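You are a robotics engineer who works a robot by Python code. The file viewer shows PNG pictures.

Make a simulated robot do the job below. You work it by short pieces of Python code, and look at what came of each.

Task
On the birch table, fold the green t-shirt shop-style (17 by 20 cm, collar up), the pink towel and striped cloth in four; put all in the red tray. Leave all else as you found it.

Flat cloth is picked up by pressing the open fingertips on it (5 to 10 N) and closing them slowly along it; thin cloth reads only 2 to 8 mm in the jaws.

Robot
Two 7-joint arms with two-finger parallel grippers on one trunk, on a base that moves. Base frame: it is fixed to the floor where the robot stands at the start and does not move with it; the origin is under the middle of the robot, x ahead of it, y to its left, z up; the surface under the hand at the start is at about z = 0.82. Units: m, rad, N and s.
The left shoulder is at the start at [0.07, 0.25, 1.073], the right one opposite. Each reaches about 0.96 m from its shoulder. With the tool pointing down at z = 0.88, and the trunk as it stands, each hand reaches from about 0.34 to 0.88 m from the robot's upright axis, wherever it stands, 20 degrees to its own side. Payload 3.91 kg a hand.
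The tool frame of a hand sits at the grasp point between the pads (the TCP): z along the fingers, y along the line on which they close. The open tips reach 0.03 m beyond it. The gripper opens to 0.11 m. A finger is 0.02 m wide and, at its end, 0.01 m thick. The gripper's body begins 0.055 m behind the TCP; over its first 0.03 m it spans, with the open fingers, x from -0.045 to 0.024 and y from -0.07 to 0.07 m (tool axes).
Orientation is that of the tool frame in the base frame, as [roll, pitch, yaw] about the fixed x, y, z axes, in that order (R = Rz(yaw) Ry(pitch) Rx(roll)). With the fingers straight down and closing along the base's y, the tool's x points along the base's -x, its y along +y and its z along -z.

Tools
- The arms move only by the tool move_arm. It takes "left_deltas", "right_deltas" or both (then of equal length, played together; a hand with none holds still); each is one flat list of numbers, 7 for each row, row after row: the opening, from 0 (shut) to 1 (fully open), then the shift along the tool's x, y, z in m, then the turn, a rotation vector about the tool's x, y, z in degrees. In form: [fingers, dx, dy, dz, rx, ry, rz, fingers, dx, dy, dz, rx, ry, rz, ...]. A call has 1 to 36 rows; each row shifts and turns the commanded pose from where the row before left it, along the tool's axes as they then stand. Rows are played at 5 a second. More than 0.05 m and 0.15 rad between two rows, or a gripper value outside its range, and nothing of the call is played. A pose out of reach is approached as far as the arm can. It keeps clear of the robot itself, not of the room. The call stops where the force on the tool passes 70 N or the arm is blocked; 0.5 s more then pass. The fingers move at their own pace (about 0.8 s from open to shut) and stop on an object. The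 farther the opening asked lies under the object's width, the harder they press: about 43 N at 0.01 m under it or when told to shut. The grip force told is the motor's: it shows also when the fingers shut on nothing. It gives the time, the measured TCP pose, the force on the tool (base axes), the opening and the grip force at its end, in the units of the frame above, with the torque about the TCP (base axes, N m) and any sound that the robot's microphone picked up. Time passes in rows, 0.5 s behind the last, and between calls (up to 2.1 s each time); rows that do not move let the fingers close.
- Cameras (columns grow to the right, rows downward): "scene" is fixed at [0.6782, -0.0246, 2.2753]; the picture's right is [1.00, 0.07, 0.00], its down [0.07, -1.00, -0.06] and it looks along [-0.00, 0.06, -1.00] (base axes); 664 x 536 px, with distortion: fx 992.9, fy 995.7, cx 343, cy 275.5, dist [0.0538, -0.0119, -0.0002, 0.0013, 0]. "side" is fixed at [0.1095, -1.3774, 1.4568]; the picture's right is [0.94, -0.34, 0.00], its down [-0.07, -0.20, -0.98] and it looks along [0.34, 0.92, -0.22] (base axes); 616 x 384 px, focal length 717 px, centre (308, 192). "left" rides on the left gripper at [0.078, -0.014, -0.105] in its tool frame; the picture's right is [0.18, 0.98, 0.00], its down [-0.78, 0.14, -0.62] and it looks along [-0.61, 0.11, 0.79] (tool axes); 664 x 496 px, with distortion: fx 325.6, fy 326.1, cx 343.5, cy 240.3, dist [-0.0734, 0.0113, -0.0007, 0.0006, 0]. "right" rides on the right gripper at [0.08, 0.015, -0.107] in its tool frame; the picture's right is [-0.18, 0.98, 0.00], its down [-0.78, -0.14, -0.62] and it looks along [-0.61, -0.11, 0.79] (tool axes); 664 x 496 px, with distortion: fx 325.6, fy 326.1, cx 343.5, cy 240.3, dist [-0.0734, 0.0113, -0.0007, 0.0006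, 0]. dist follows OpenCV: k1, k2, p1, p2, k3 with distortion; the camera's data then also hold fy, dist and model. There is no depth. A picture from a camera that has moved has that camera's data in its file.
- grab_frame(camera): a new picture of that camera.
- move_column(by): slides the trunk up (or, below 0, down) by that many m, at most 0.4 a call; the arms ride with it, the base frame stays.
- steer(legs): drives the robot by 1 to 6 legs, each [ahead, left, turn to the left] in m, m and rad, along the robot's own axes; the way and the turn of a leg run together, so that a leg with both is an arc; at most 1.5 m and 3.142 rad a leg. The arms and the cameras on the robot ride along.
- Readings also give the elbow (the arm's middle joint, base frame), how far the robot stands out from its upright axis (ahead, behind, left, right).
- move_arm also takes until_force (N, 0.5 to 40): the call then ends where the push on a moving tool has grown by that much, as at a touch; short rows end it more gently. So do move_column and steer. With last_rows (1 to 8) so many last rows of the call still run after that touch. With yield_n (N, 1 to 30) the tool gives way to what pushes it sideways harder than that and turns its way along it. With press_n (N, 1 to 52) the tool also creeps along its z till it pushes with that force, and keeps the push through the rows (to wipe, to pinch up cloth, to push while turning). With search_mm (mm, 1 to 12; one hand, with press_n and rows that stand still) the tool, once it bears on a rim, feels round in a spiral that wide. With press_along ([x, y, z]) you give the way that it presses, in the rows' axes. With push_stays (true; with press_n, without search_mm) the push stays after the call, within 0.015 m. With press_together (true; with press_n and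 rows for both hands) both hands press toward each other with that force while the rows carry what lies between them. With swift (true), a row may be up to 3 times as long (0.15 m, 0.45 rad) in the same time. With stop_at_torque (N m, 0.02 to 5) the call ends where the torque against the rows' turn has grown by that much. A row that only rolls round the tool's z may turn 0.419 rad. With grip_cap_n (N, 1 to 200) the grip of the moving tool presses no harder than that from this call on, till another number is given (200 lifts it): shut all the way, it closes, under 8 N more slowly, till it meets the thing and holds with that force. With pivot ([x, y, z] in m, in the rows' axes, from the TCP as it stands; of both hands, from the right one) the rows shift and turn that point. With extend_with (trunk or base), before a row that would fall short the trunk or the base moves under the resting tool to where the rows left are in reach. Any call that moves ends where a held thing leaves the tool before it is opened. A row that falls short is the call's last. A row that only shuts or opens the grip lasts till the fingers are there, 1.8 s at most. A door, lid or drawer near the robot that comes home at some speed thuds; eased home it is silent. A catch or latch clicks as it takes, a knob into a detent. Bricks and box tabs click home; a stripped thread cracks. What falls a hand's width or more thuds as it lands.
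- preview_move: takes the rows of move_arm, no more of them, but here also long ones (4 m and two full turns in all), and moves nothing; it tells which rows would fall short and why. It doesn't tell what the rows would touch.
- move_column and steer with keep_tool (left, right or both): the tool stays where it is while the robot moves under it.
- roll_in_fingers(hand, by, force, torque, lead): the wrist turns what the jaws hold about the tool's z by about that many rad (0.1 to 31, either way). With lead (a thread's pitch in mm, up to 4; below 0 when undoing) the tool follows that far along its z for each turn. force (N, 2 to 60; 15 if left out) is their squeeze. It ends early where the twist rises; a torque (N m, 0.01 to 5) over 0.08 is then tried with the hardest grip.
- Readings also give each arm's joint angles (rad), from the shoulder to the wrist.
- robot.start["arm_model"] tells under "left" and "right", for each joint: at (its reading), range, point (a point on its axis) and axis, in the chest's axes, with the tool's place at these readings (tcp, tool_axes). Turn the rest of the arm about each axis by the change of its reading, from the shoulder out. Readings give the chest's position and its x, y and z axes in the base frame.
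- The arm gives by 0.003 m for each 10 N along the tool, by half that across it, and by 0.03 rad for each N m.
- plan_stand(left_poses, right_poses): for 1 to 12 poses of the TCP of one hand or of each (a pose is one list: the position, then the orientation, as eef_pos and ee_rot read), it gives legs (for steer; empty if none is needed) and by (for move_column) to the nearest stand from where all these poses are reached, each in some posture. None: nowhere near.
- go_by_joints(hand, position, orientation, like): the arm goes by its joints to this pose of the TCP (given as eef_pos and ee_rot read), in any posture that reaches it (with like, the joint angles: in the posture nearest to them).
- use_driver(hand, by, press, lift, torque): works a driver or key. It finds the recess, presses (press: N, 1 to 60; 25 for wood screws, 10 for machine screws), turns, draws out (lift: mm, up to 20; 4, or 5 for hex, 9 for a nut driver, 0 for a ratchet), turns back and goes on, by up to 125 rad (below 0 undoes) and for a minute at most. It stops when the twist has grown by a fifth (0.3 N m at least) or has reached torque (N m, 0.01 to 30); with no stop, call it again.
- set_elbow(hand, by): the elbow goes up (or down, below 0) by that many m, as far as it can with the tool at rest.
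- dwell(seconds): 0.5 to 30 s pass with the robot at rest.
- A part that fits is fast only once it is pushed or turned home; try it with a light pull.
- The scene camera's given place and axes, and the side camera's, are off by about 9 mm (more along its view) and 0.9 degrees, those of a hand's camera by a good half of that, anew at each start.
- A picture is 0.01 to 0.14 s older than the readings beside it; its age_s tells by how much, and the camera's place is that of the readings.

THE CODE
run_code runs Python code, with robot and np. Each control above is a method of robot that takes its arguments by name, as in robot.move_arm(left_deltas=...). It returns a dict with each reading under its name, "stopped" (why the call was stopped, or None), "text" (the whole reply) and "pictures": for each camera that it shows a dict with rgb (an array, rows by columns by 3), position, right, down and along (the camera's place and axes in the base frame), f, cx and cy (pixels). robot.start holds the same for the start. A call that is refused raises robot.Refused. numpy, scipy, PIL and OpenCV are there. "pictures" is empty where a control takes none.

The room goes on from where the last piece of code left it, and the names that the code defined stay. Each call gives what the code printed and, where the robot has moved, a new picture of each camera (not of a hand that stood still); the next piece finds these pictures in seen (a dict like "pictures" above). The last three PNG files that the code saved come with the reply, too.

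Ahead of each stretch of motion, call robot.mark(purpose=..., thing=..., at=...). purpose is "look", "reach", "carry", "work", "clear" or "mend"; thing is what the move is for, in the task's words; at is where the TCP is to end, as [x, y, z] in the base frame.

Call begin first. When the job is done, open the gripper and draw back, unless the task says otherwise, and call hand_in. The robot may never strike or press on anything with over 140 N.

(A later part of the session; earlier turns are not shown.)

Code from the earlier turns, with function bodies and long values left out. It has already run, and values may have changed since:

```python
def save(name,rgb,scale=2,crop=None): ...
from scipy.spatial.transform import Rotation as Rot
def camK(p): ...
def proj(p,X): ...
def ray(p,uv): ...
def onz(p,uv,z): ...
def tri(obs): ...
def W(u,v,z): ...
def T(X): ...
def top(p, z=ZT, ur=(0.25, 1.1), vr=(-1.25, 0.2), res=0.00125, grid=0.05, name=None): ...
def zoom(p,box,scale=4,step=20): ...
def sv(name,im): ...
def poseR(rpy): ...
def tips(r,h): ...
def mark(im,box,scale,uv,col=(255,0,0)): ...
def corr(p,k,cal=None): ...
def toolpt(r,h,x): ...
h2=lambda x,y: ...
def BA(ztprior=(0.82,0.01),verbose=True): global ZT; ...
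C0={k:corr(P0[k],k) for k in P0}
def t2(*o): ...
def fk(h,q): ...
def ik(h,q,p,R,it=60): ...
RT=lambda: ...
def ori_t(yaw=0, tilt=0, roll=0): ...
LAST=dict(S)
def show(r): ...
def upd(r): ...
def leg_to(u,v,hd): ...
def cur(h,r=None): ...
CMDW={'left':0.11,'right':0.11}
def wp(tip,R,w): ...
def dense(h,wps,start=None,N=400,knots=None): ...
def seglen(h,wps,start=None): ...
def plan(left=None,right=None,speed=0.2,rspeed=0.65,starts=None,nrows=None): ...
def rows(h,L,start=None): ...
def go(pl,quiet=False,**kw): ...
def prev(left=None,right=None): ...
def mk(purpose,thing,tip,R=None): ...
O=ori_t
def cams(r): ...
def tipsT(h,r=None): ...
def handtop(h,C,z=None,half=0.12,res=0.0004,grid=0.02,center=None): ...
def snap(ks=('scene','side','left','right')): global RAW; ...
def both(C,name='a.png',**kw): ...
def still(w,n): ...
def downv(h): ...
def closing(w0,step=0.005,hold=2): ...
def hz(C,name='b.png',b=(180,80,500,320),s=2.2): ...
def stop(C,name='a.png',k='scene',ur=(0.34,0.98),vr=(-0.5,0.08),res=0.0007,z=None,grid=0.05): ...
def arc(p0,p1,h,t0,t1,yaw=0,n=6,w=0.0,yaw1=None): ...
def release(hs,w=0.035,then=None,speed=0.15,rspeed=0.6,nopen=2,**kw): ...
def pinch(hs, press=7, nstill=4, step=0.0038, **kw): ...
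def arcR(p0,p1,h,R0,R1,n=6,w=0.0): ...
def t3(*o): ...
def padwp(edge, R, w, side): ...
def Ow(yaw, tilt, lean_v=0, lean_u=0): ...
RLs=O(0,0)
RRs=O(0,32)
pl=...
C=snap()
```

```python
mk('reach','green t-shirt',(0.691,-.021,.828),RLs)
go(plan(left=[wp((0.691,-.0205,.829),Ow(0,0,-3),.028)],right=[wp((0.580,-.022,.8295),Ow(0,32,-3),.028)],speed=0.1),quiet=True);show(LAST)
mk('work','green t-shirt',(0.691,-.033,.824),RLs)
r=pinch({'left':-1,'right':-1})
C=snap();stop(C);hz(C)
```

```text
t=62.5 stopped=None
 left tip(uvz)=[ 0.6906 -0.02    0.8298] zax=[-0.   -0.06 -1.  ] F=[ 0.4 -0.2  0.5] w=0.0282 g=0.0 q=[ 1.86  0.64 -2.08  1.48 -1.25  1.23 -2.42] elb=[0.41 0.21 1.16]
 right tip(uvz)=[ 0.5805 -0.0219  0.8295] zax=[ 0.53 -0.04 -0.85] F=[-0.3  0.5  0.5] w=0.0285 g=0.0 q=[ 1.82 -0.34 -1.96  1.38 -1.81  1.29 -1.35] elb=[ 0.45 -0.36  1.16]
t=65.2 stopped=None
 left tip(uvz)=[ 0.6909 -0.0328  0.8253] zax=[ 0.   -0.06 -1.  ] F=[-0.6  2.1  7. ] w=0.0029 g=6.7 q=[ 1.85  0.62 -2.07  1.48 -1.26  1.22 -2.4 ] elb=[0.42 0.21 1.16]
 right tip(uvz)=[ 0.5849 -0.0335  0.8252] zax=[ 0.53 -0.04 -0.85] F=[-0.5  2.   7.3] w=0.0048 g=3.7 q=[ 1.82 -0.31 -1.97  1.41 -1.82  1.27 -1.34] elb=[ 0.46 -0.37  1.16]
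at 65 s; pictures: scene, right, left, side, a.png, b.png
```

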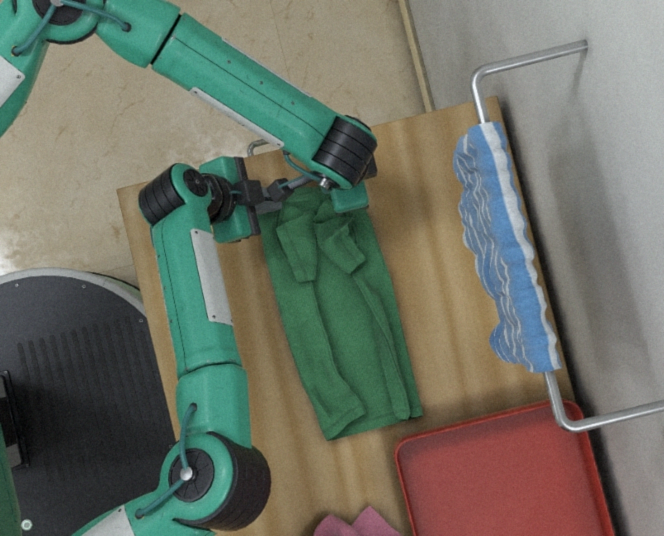

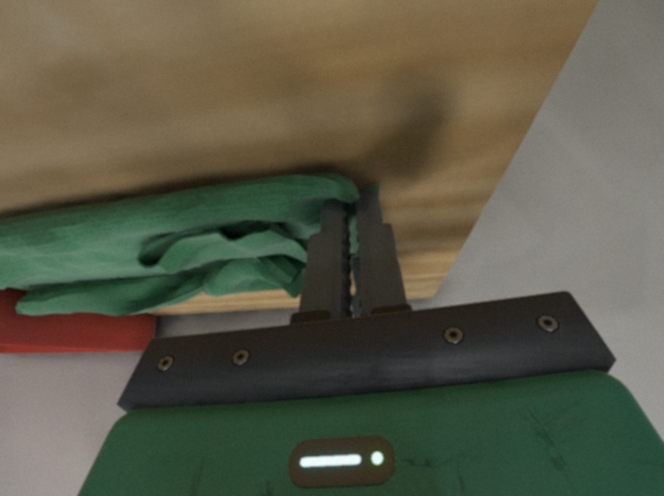

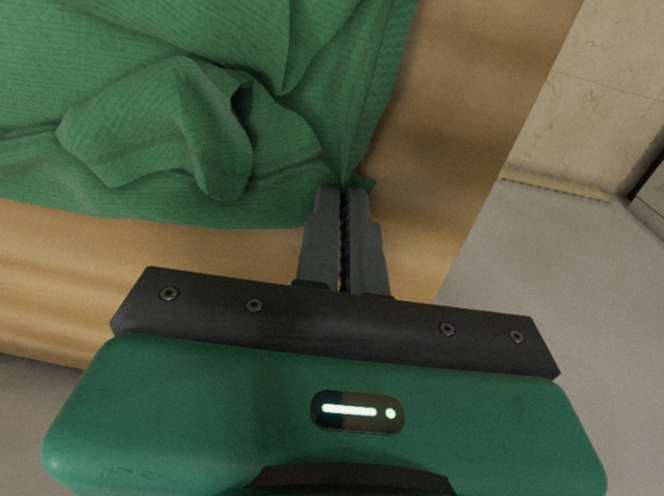

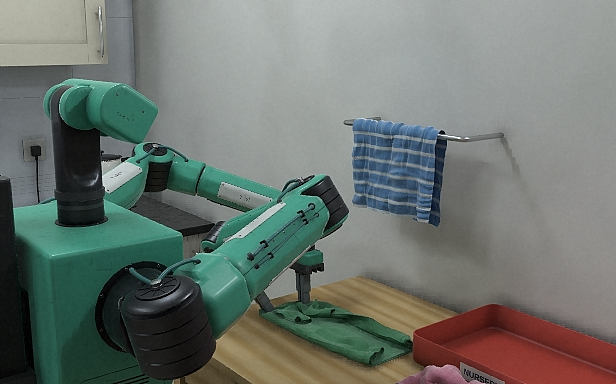

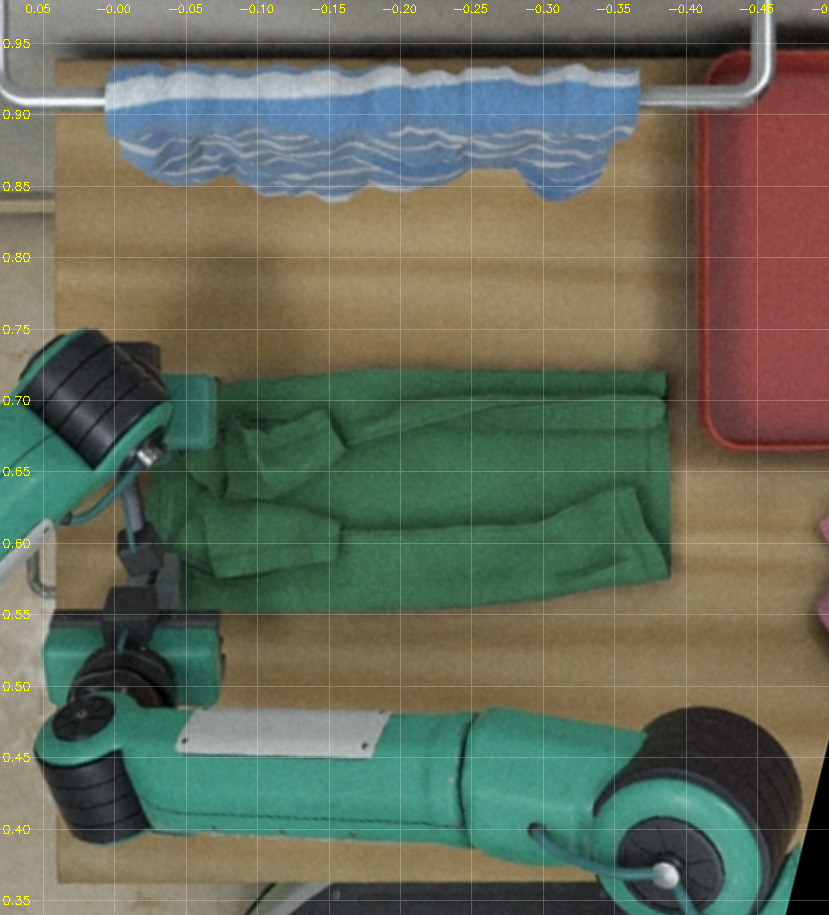

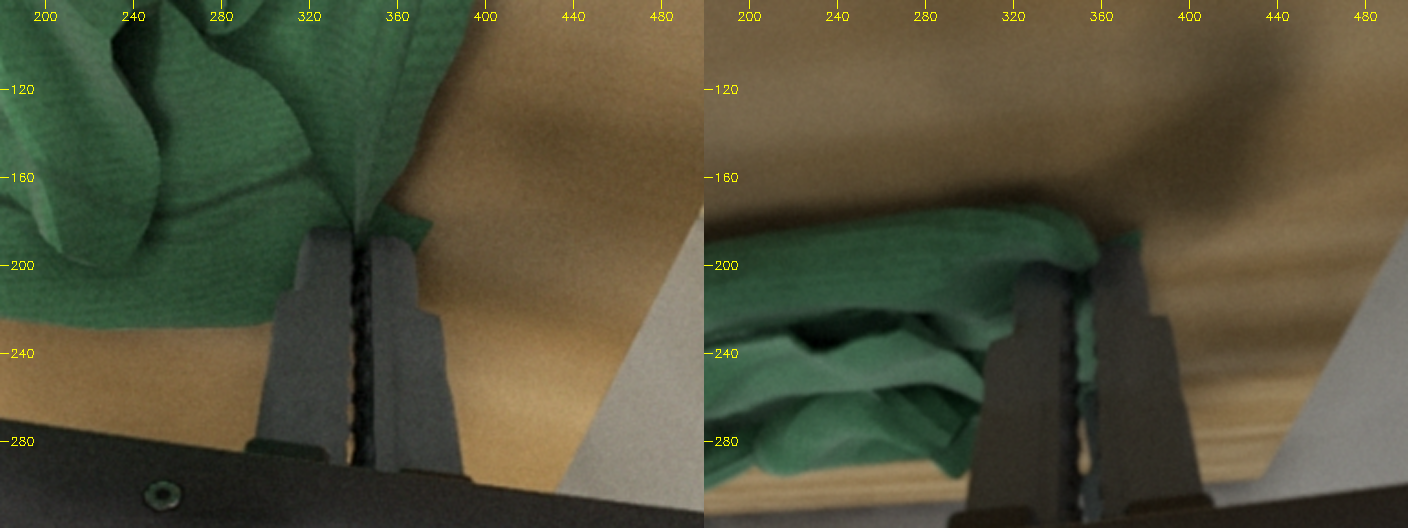

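```python
def gfold(p0,p1,h,R0,R1,w=0.0):
    p0=np.array(p0,float);p1=np.array(p1,float);rv=Rot.from_matrix(R0.T@R1).as_rotvec();L=[]
    for s,k in((0.06,0.24),(0.25,0.68),(0.5,1.0),(0.75,0.68),(0.92,0.24),(1,0)):
        p=p0+(p1-p0)*s;p[2]+=h*k
        L.append(wp(p,R0@Rot.from_rotvec(rv*s).as_matrix(),w))
    return L
pl=plan(left=gfold(cur('left')[0],(0.696,-.346,.866),0.10,cur('left')[1],Ow(0,0,22)),right=gfold(cur('right')[0],(0.588,-.346,.864),0.10,cur('right')[1],Ow(0,32,22)),speed=0.14,rspeed=0.4)
mk('work','green t-shirt',(0.696,-.346,.866),Ow(0,0,22))
r=go(pl);C=snap();stop(C);sv('b.png',zoom(C['side'],(260,260,440,384),6))
```

```text
rows 16
t=69.6 stopped=None
 left tip(uvz)=[ 0.6966 -0.3473  0.863 ] zax=[-0.01  0.38 -0.93] F=[-0.4  0.2  0. ] w=0.0010 g=42.9 q=[ 1.78 -0.31 -2.1   0.74 -1.22  1.66 -2.2 ] elb=[ 0.46 -0.15  1.14]
 right tip(uvz)=[ 0.5873 -0.3462  0.8618] zax=[ 0.53  0.31 -0.79] F=[0.5 0.4 0.1] w=0.0019 g=43.1 q=[ 1.85  0.72 -1.99  2.2  -2.19  0.92 -1.28] elb=[ 0.4  -0.76  1.15]
 err left [ 0.6 -1.3 -3. ] 0.4
 err right [-0.7 -0.2 -2.2] 0.5
["left joints allow a turn about the tool's z of: [0.698, -3.84]", "right joints allow a turn about the tool's z of: [5.411, -2.269]"]
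at 70 s; pictures: scene, right, left, side, a.png, b.png
```

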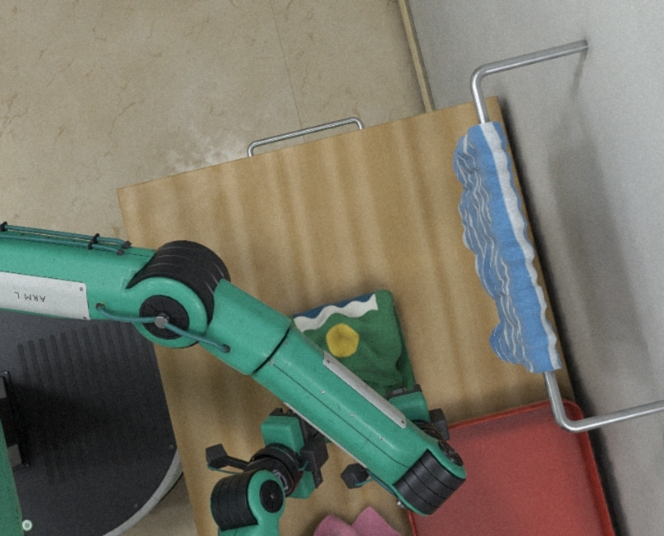

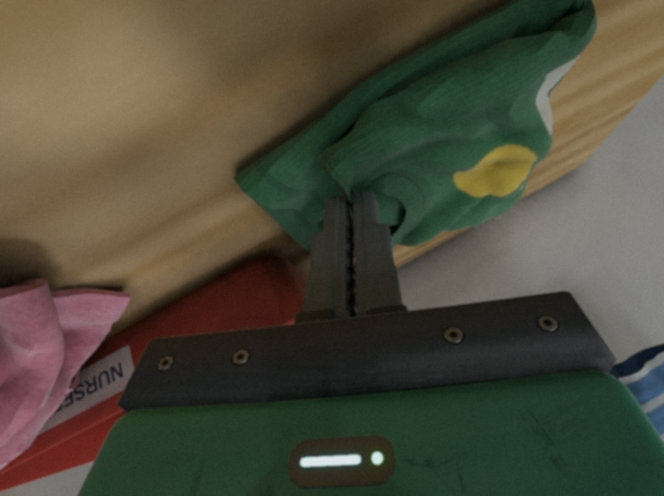

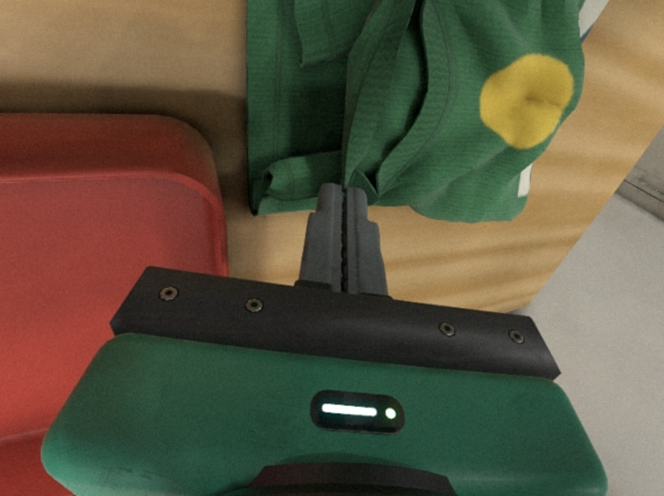

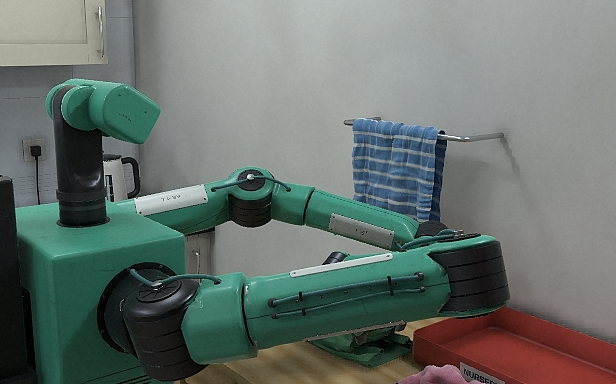

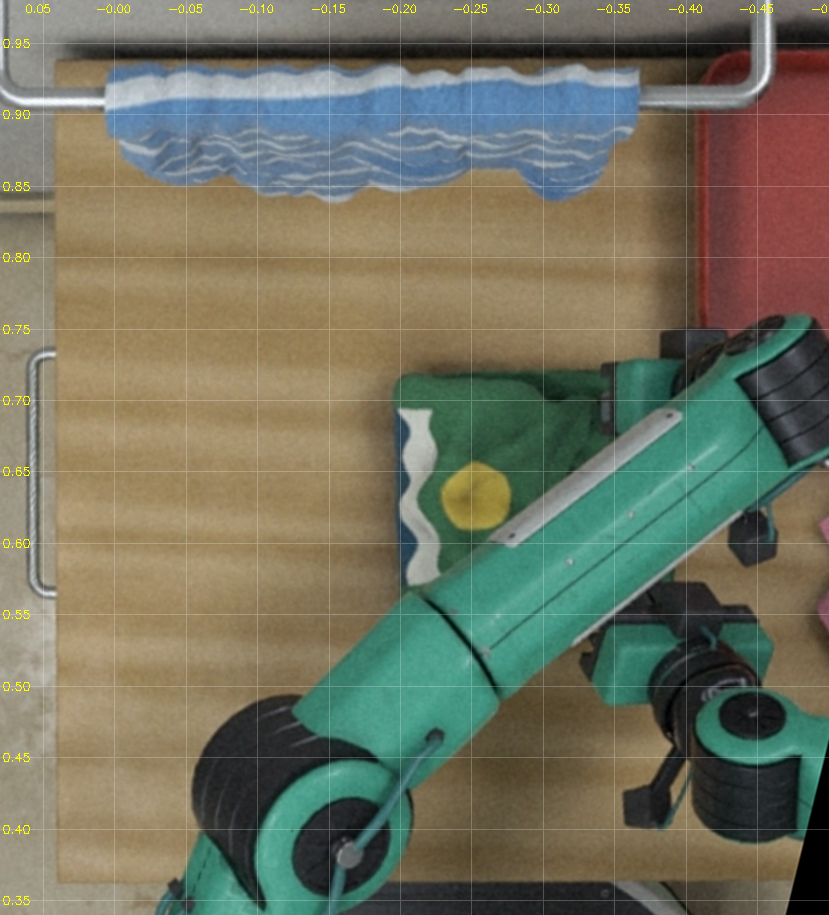

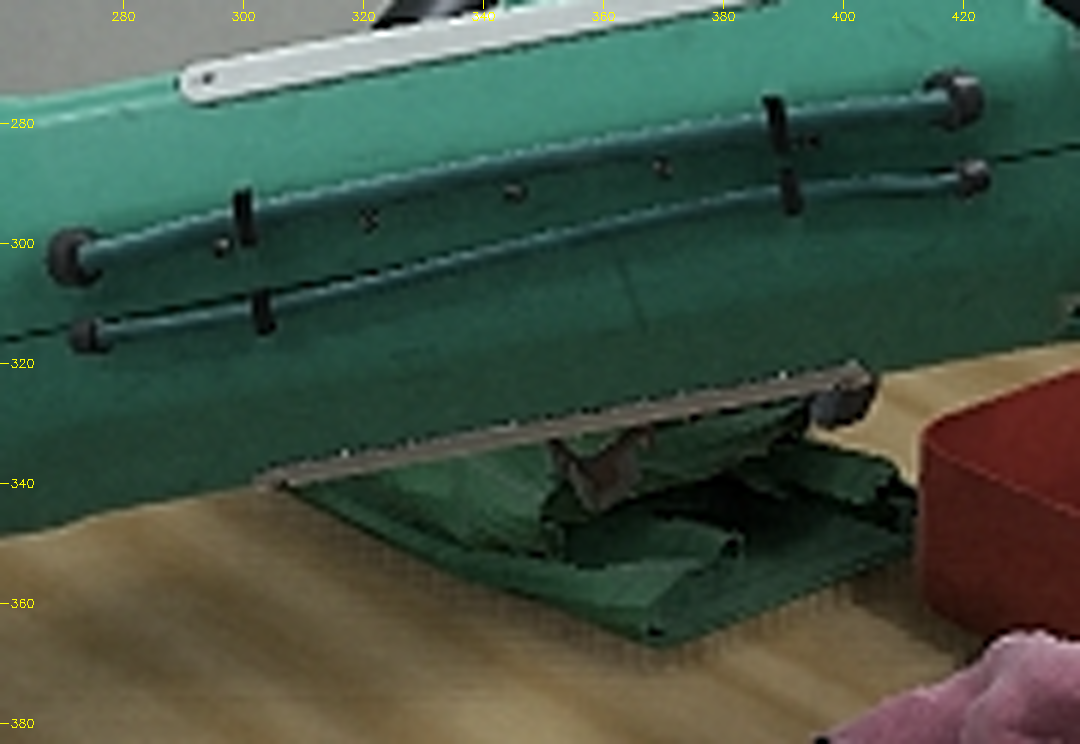

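```python
i1=top(C0['right'],0.876,(0.42,1.0),(-0.85,-0.33),0.0008,0.05);i2=top(C0['right'],0.823,(0.42,1.0),(-0.85,-0.33),0.0008,0.05)
sv('a.png',np.hstack([i1,i2]))
print(t3(('left',[228,240]),('scene',[470,418])))
X,e=tri([(C0['scene'],h2(1155,812)),(C0['side'],[495,303.5])]);print(T(X),e)
for z in (0.865,0.875,0.885):
    print(z,'scene near rim',T(onz(C0['scene'],[h2(812,990)],z))[0],'right cam near rim',T(onz(C0['right'],[h2(690,428)],z))[0],'far rim',T(onz(C0['scene'],[h2(1208,990)],z))[0],T(onz(C0['right'],[h2(760,607)],z))[0])
```

```text
(array([ 0.7876, -0.403 ,  0.7772]), array([0.0094, 0.0094]))
[ 0.9294 -0.4181  0.8755] [0.0007544227319305051, 0.0007544227319303849]
0.865 scene near rim [ 0.668  -0.4834  0.865 ] right cam near rim [ 0.651  -0.4614  0.865 ] far rim [ 0.9367 -0.5479  0.865 ] [ 0.9496 -0.5127  0.865 ]
0.875 scene near rim [ 0.6678 -0.4816  0.875 ] right cam near rim [ 0.6453 -0.4584  0.875 ] far rim [ 0.9346 -0.5456  0.875 ] [ 0.9388 -0.5088  0.875 ]
0.885 scene near rim [ 0.6676 -0.4798  0.885 ] right cam near rim [ 0.6396 -0.4554  0.885 ] far rim [ 0.9325 -0.5434  0.885 ] [ 0.9281 -0.5049  0.885 ]
at 70 s; pictures: a.png
```

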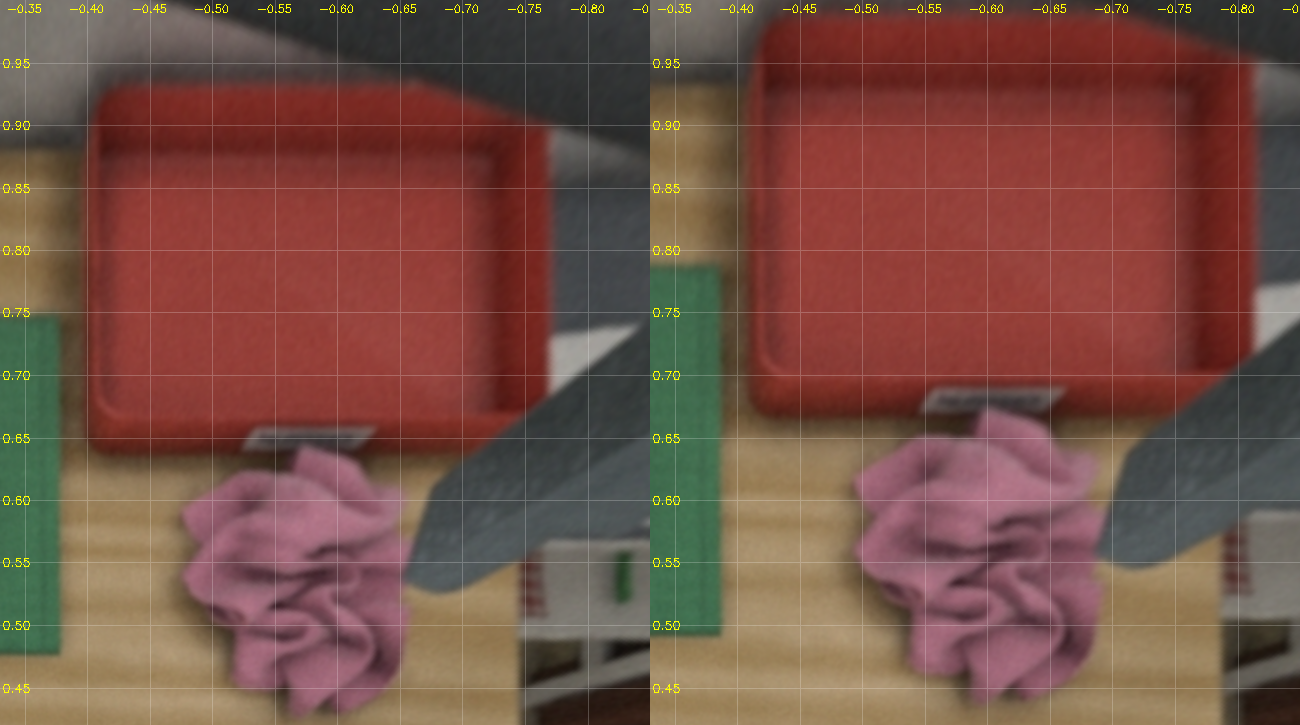

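```python
pL,_=cur('left');pR,_=cur('right')
TL,TR=-10,22
RgL=Ow(0,TL,-40);RgR=Ow(0,TR,-40);wg=0.06
first={'left':[(pL+[0,-0.002,-0.002],Ow(0,0,21),.02),(pL+[0,-0.008,-0.004],Ow(0,0,18),.02)],
       'right':[(pR+[0,-0.002,-0.002],Ow(0,32,21),.02),(pR+[0,-0.008,-0.004],Ow(0,32,18),.02)]}
st={h:first[h][-1][:2] for h in first};CMDW.update(left=.02,right=.02)
pl=plan(left=[wp((0.697,-.374,.862),Ow(0,0,10),.02),wp((0.697,-.37,.90),Ow(0,0,3),.025),wp((0.697,-.26,.925),Ow(0,-5,-20),.05),padwp((0.695,-.178,.86),RgL,wg,1)],
        right=[wp((0.587,-.374,.86),Ow(0,32,10),.02),wp((0.585,-.37,.90),Ow(0,32,3),.025),wp((0.58,-.26,.925),Ow(0,27,-20),.05),padwp((0.578,-.178,.86),RgR,wg,1)],speed=0.15,rspeed=0.6,starts=st)
pl={h:first[h]+pl[h] for h in pl}
prev(**pl)
mk('clear','green t-shirt',pl['left'][-1][0],RgL)
r=go(pl);C=snap();stop(C,z=0.845);sv('b.png',zoom(C['side'],(260,260,440,384),6))
```

```text
every row is in reach
rows 14
t=73.8 stopped=None
 left tip(uvz)=[ 0.6941 -0.2015  0.878 ] zax=[-0.18 -0.64 -0.75] F=[-0.5 -0.3 -0.2] w=0.0576 g=0.1 q=[ 1.59  0.53 -1.66  1.29 -0.86  1.2  -2.61] elb=[0.45 0.18 1.08]
 right tip(uvz)=[ 0.5781 -0.2019  0.8784] zax=[ 0.38 -0.59 -0.71] F=[-0.8  0.8  0. ] w=0.0602 g=0.1 q=[ 1.96 -0.24 -2.07  1.5  -1.52  1.72 -1.69] elb=[ 0.45 -0.4   1.21]
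 err left [-0.9 -0.6 -1.2] 0.3
 err right [ 0.1 -0.9 -0.9] 0.5
["left joints allow a turn about the tool's z of: [0.349, -6.109]", "right joints allow a turn about the tool's z of: [4.712, -1.222]"]
at 74 s; pictures: scene, right, left, side, a.png, b.png
```

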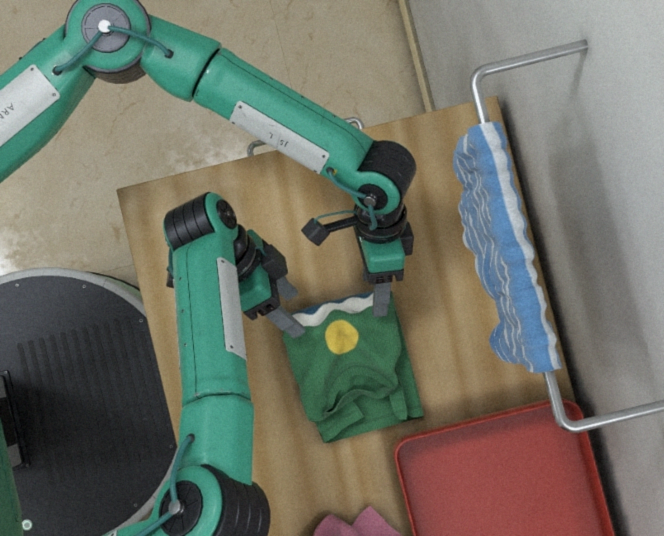

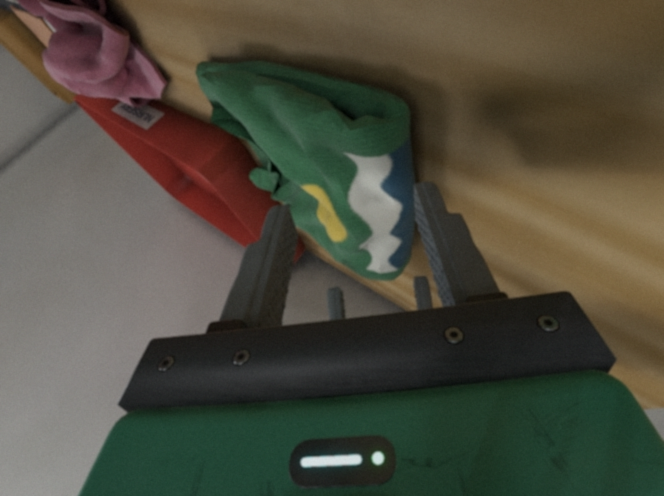

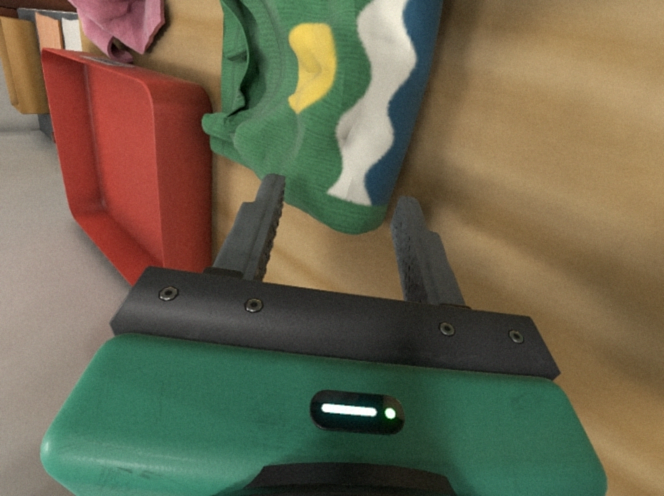

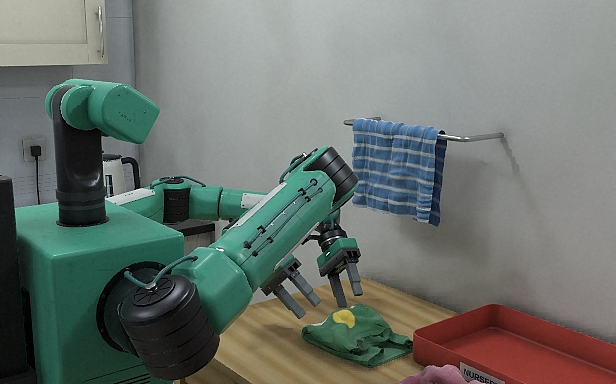

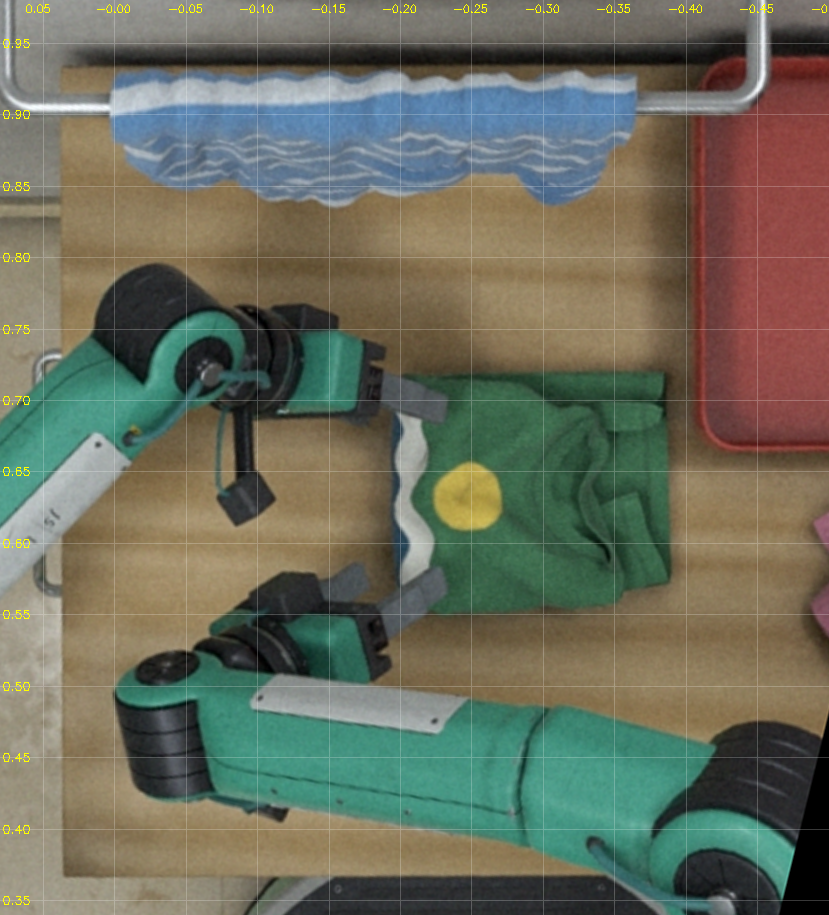

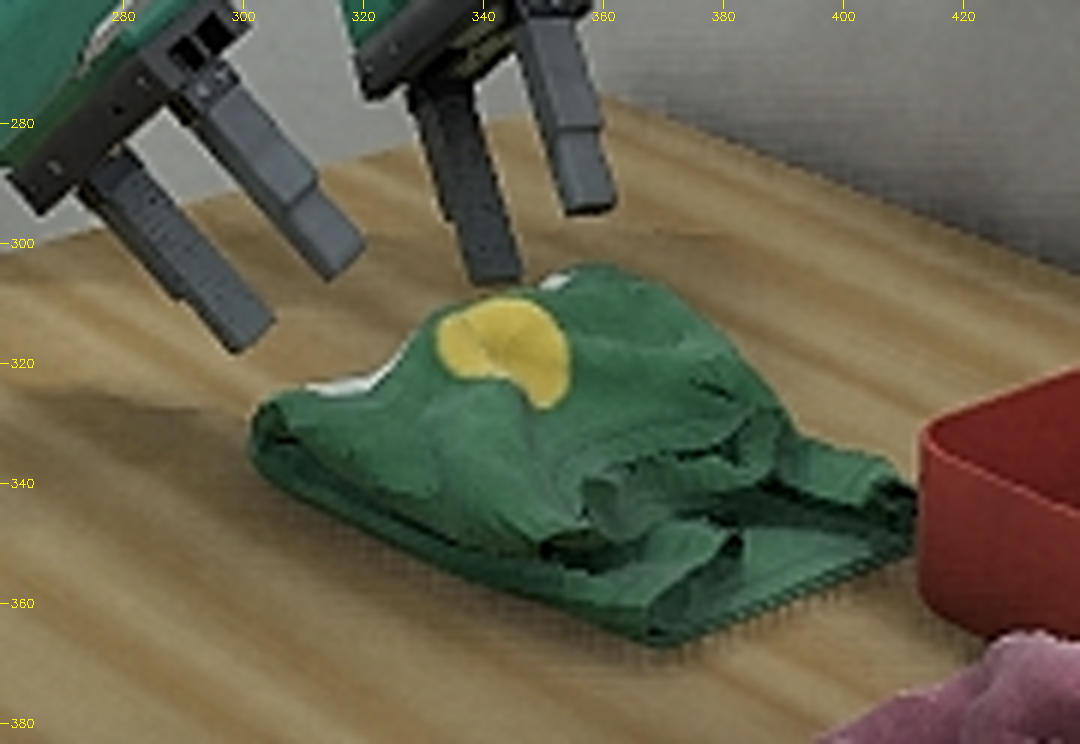

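```python
print('sun',t3(('scene',[341.5,337]),('side',[343,318]),('left',[315,68]),('right',[325,212])))
print('print corner far',t3(('left',[329,193]),('right',[367,270]),('side',[352,306])))
print('collar mid',t3(('scene',[366,393]),('side',[375,338])))
sv('a.png',zoom(C['scene'],(270,270,450,460),5))
sv('b.png',np.hstack([zoom(C['left'],(180,0,460,260),2.5),zoom(C['right'],(180,40,460,300),2.5)]))
```

```text
sun (array([ 0.634 , -0.2475,  0.8612]), array([0.0015, 0.0007, 0.0018, 0.0008]))
print corner far (array([ 0.6923, -0.2152,  0.8664]), array([0.0048, 0.0014, 0.0044]))
collar mid (array([ 0.6473, -0.3341,  0.8414]), array([0.0007, 0.0007]))
at 74 s; pictures: a.png, b.png
```

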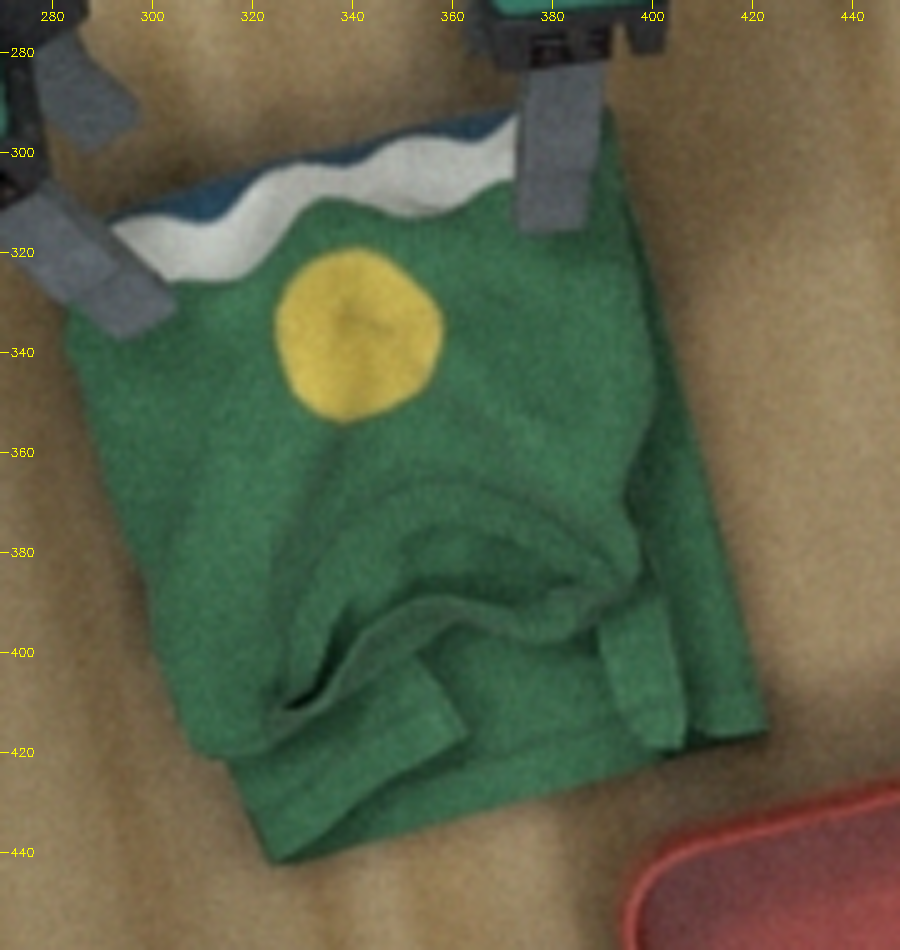

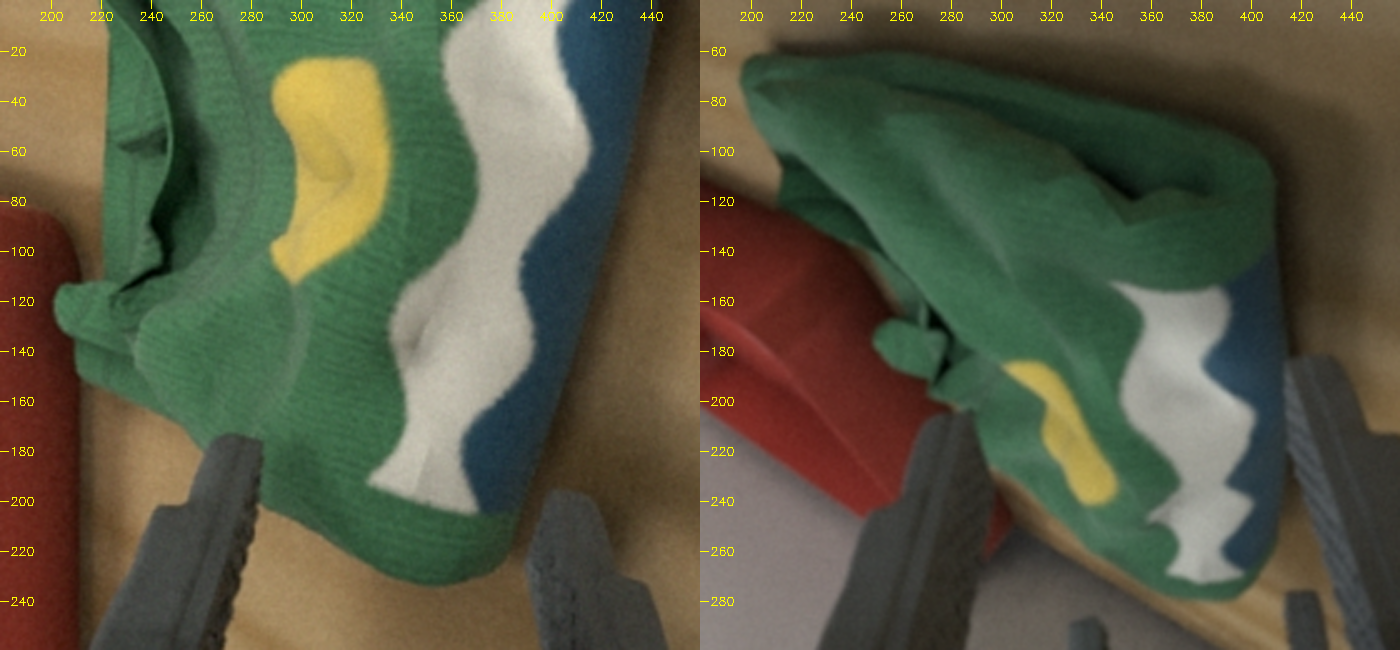

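```python
def pair(c,yaw,lean,half=0.0585,tl=-10,tr=22,w=0.0):
    # hands along an edge; yaw 0: left far, right near; lean>0: fingers point to the packet's free end
    Z=Rot.from_euler('z',yaw,degrees=True).as_matrix();c=np.array(c,float)
    return wp(c+Z@[half,0,0],Z@Ow(0,tl,-lean),w),wp(c-Z@[half,0,0],Z@Ow(0,tr,-lean),w)
def pairs(L):
    return dict(left=[l[0] for l in L],right=[l[1] for l in L])
dv=0.30
seq=[pair((0.636,-.223,.845),0,40),pair((0.63,-.30,.97),10,25),pair((0.62,-.32,1.12),45,22),pair((0.64,-.68+dv,1.12),90,25),pair((0.87,-.68+dv,1.12),90,35),pair((0.87,-.68+dv,1.05),90,35),pair((0.73,-.68+dv,0.86),90,35)]
prev(**pairs(seq));
```

```text
right hand would fall short: row 4, 5, 6, 7 (row 4: joint 7 at its end (1 is at the shoulder); short by 0.072 m and 0.541 rad; another posture of the arm reaches the last pose; with extend_with the robot looks for a place from which the rows are in reach)
at 74 s; pictures: scene, side
```

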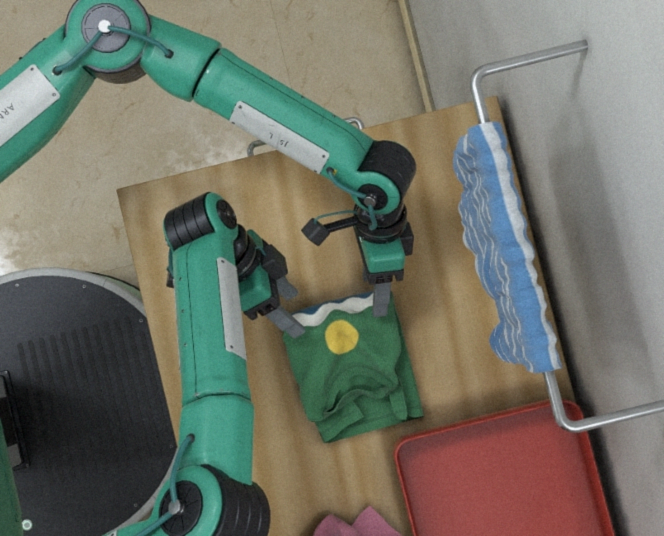

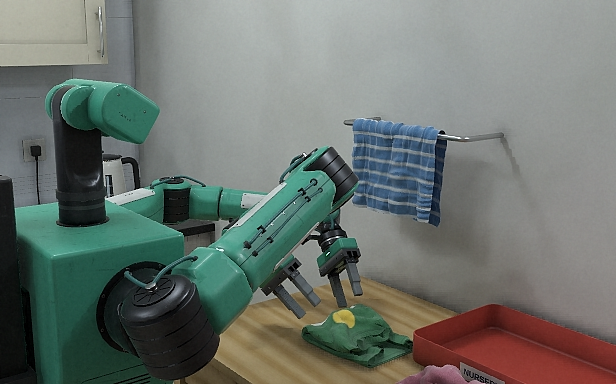

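```python
for dz in (0.15,0.25):
  for ln in (30,40):
    seq=[pair((0.636,-.223,.845),0,40),pair((0.63,-.30,1.12-dz),0,25),pair((0.62,-.32,1.12-dz),45,ln),pair((0.64,-.68+dv,1.12-dz),90,ln),pair((0.87,-.68+dv,1.12-dz),90,ln),pair((0.87,-.68+dv,1.05-dz),90,ln),pair((0.73,-.68+dv,0.86-dz),90,ln)]
    print(dz,ln);prev(**pairs(seq));
```

```text
0.15 30
right hand would fall short: row 4, 5, 6, 7 (row 4: joint 7 at its end (1 is at the shoulder); short by 0.043 m and 0.297 rad; another posture of the arm reaches the last pose; with extend_with the robot looks for a place from which the rows are in reach)
0.15 40
right hand would fall short: row 4, 5, 6, 7 (row 4: joint 3, 7 at its end (1 is at the shoulder); short by 0.017 m and 0.122 rad; another posture of the arm reaches the last pose; with extend_with the robot looks for a place from which the rows are in reach)
0.25 30
right hand would fall short: row 4, 5, 6, 7 (row 4: joint 3, 7 at its end (1 is at the shoulder); short by 0.019 m and 0.122 rad; another posture of the arm reaches the last pose; with extend_with the robot looks for a place from which the rows are in reach)
0.25 40
right hand would fall short: row 5, 6, 7 (row 5: joint 3, 7 at its end (1 is at the shoulder); short by 0.173 m and 0.017 rad; another posture of the arm reaches the last pose; with extend_with the robot looks for a place from which the rows are in reach)
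at 74 s; pictures: scene, side
```

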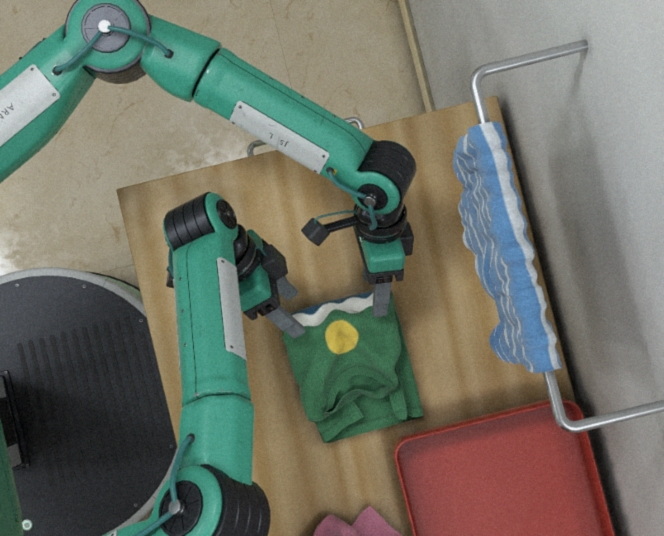

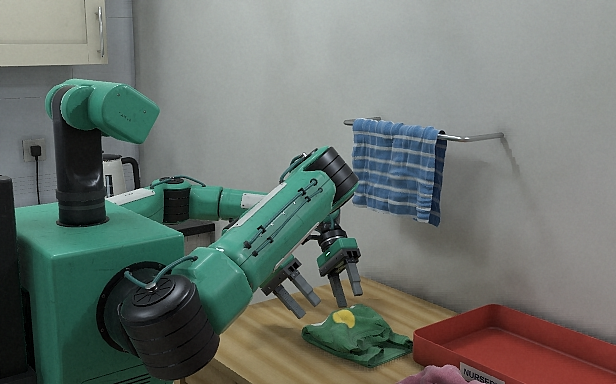

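```python
FL=np.diag([-1.,-1,1])
def pair(c,yaw,lean,half=0.0585,tl=-16,tr=28,w=0.0):
    Z=Rot.from_euler('z',yaw,degrees=True).as_matrix();c=np.array(c,float)
    return wp(c+Z@[half,0,0],Z@Ow(0,tl,-lean),w),wp(c-Z@[half,0,0],Z@Ow(0,tr,-lean)@FL,w)
def Rz(a): return Rot.from_euler('z',a,degrees=True).as_matrix()
l0,r0=pair((0.636,-.192,.89),0,40,w=.06)
spin=[(l0,wp(r0[0],r0[1]@FL@Rz(a),.06)) for a in(0,90,180)]
seq=spin+[pair((0.636,-.223,.845),0,40),pair((0.62,-.29,.97),10,25),pair((0.60,-.31,1.12),45,18),pair((0.64,-.68+dv,1.12),90,20),pair((0.87,-.68+dv,1.12),90,30),pair((0.87,-.68+dv,1.05),90,30),pair((0.73,-.68+dv,0.86),90,35)]
prev(**pairs(seq));
```

```text
every row is in reach
at 74 s; pictures: scene, side
```

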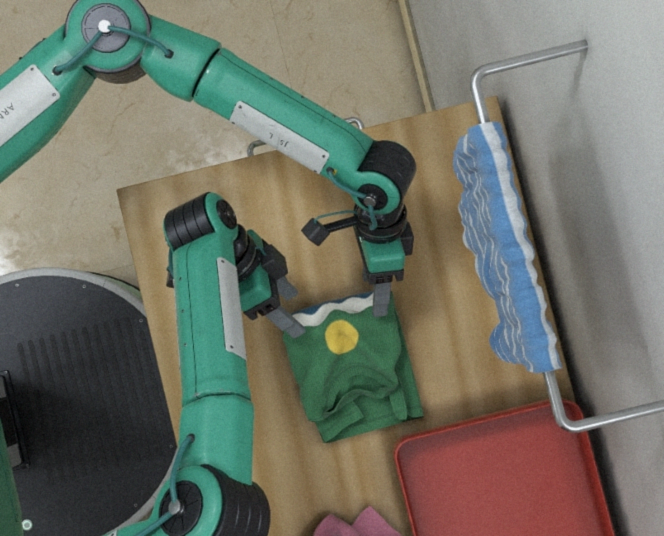

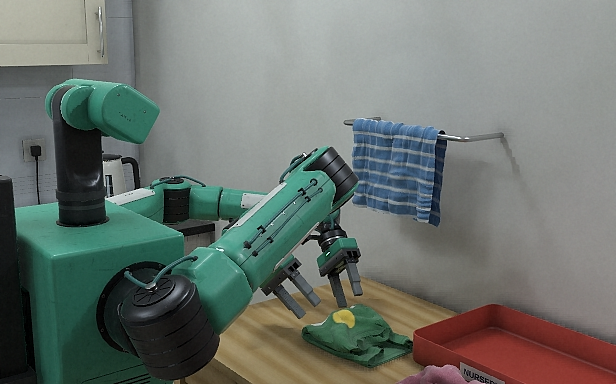

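```python
l0,r0=pair((0.636,-.192,.89),0,40,w=.07)
RgL=l0[1];RgR=r0[1]
pl=plan(left=[l0],right=[wp(r0[0],RgR@FL,.06)],speed=0.1,rspeed=0.5)
for k in range(1,9):
    pl['right'].append((r0[0],RgR@FL@Rz(22.5*k),.06));pl['left'].append(l0)
st={'left':(l0[0],RgL),'right':(r0[0],RgR)};CMDW.update(left=.07,right=.06)
p2=plan(left=[padwp((0.696,-.169,.832),RgL,.07,1)],right=[padwp((0.577,-.178,.830),RgR,.06,-1)],speed=0.1,starts=st)
pl={h:pl[h]+p2[h] for h in pl}
mk('reach','green t-shirt',pl['left'][-1][0],RgL)
r=go(pl);C=snap();sv('b.png',zoom(C['side'],(260,260,440,384),6));stop(C,z=0.845)
```

```text
rows 15
t=77.2 stopped=None
 left tip(uvz)=[ 0.697  -0.1954  0.8545] zax=[-0.28 -0.62 -0.73] F=[-0.4  0.  -0.1] w=0.0707 g=0.1 q=[ 1.53  0.48 -1.65  1.16 -0.83  1.32 -2.7 ] elb=[0.45 0.16 1.06]
 right tip(uvz)=[ 0.577  -0.2008  0.8502] zax=[ 0.47 -0.57 -0.68] F=[-0.5  0.7  0.3] w=0.0602 g=0.1 q=[ 1.95 -0.27 -2.13  1.55 -1.6   1.66  1.52] elb=[ 0.45 -0.39  1.2 ]
 err left [ 1.   0.4 -0. ] 0.2
 err right [0.  0.2 0.9] 0.2
["left joints allow a turn about the tool's z of: [0.349, -6.109]", "right joints allow a turn about the tool's z of: [1.571, -4.363]"]
at 77 s; pictures: scene, right, left, side, b.png, a.png
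```

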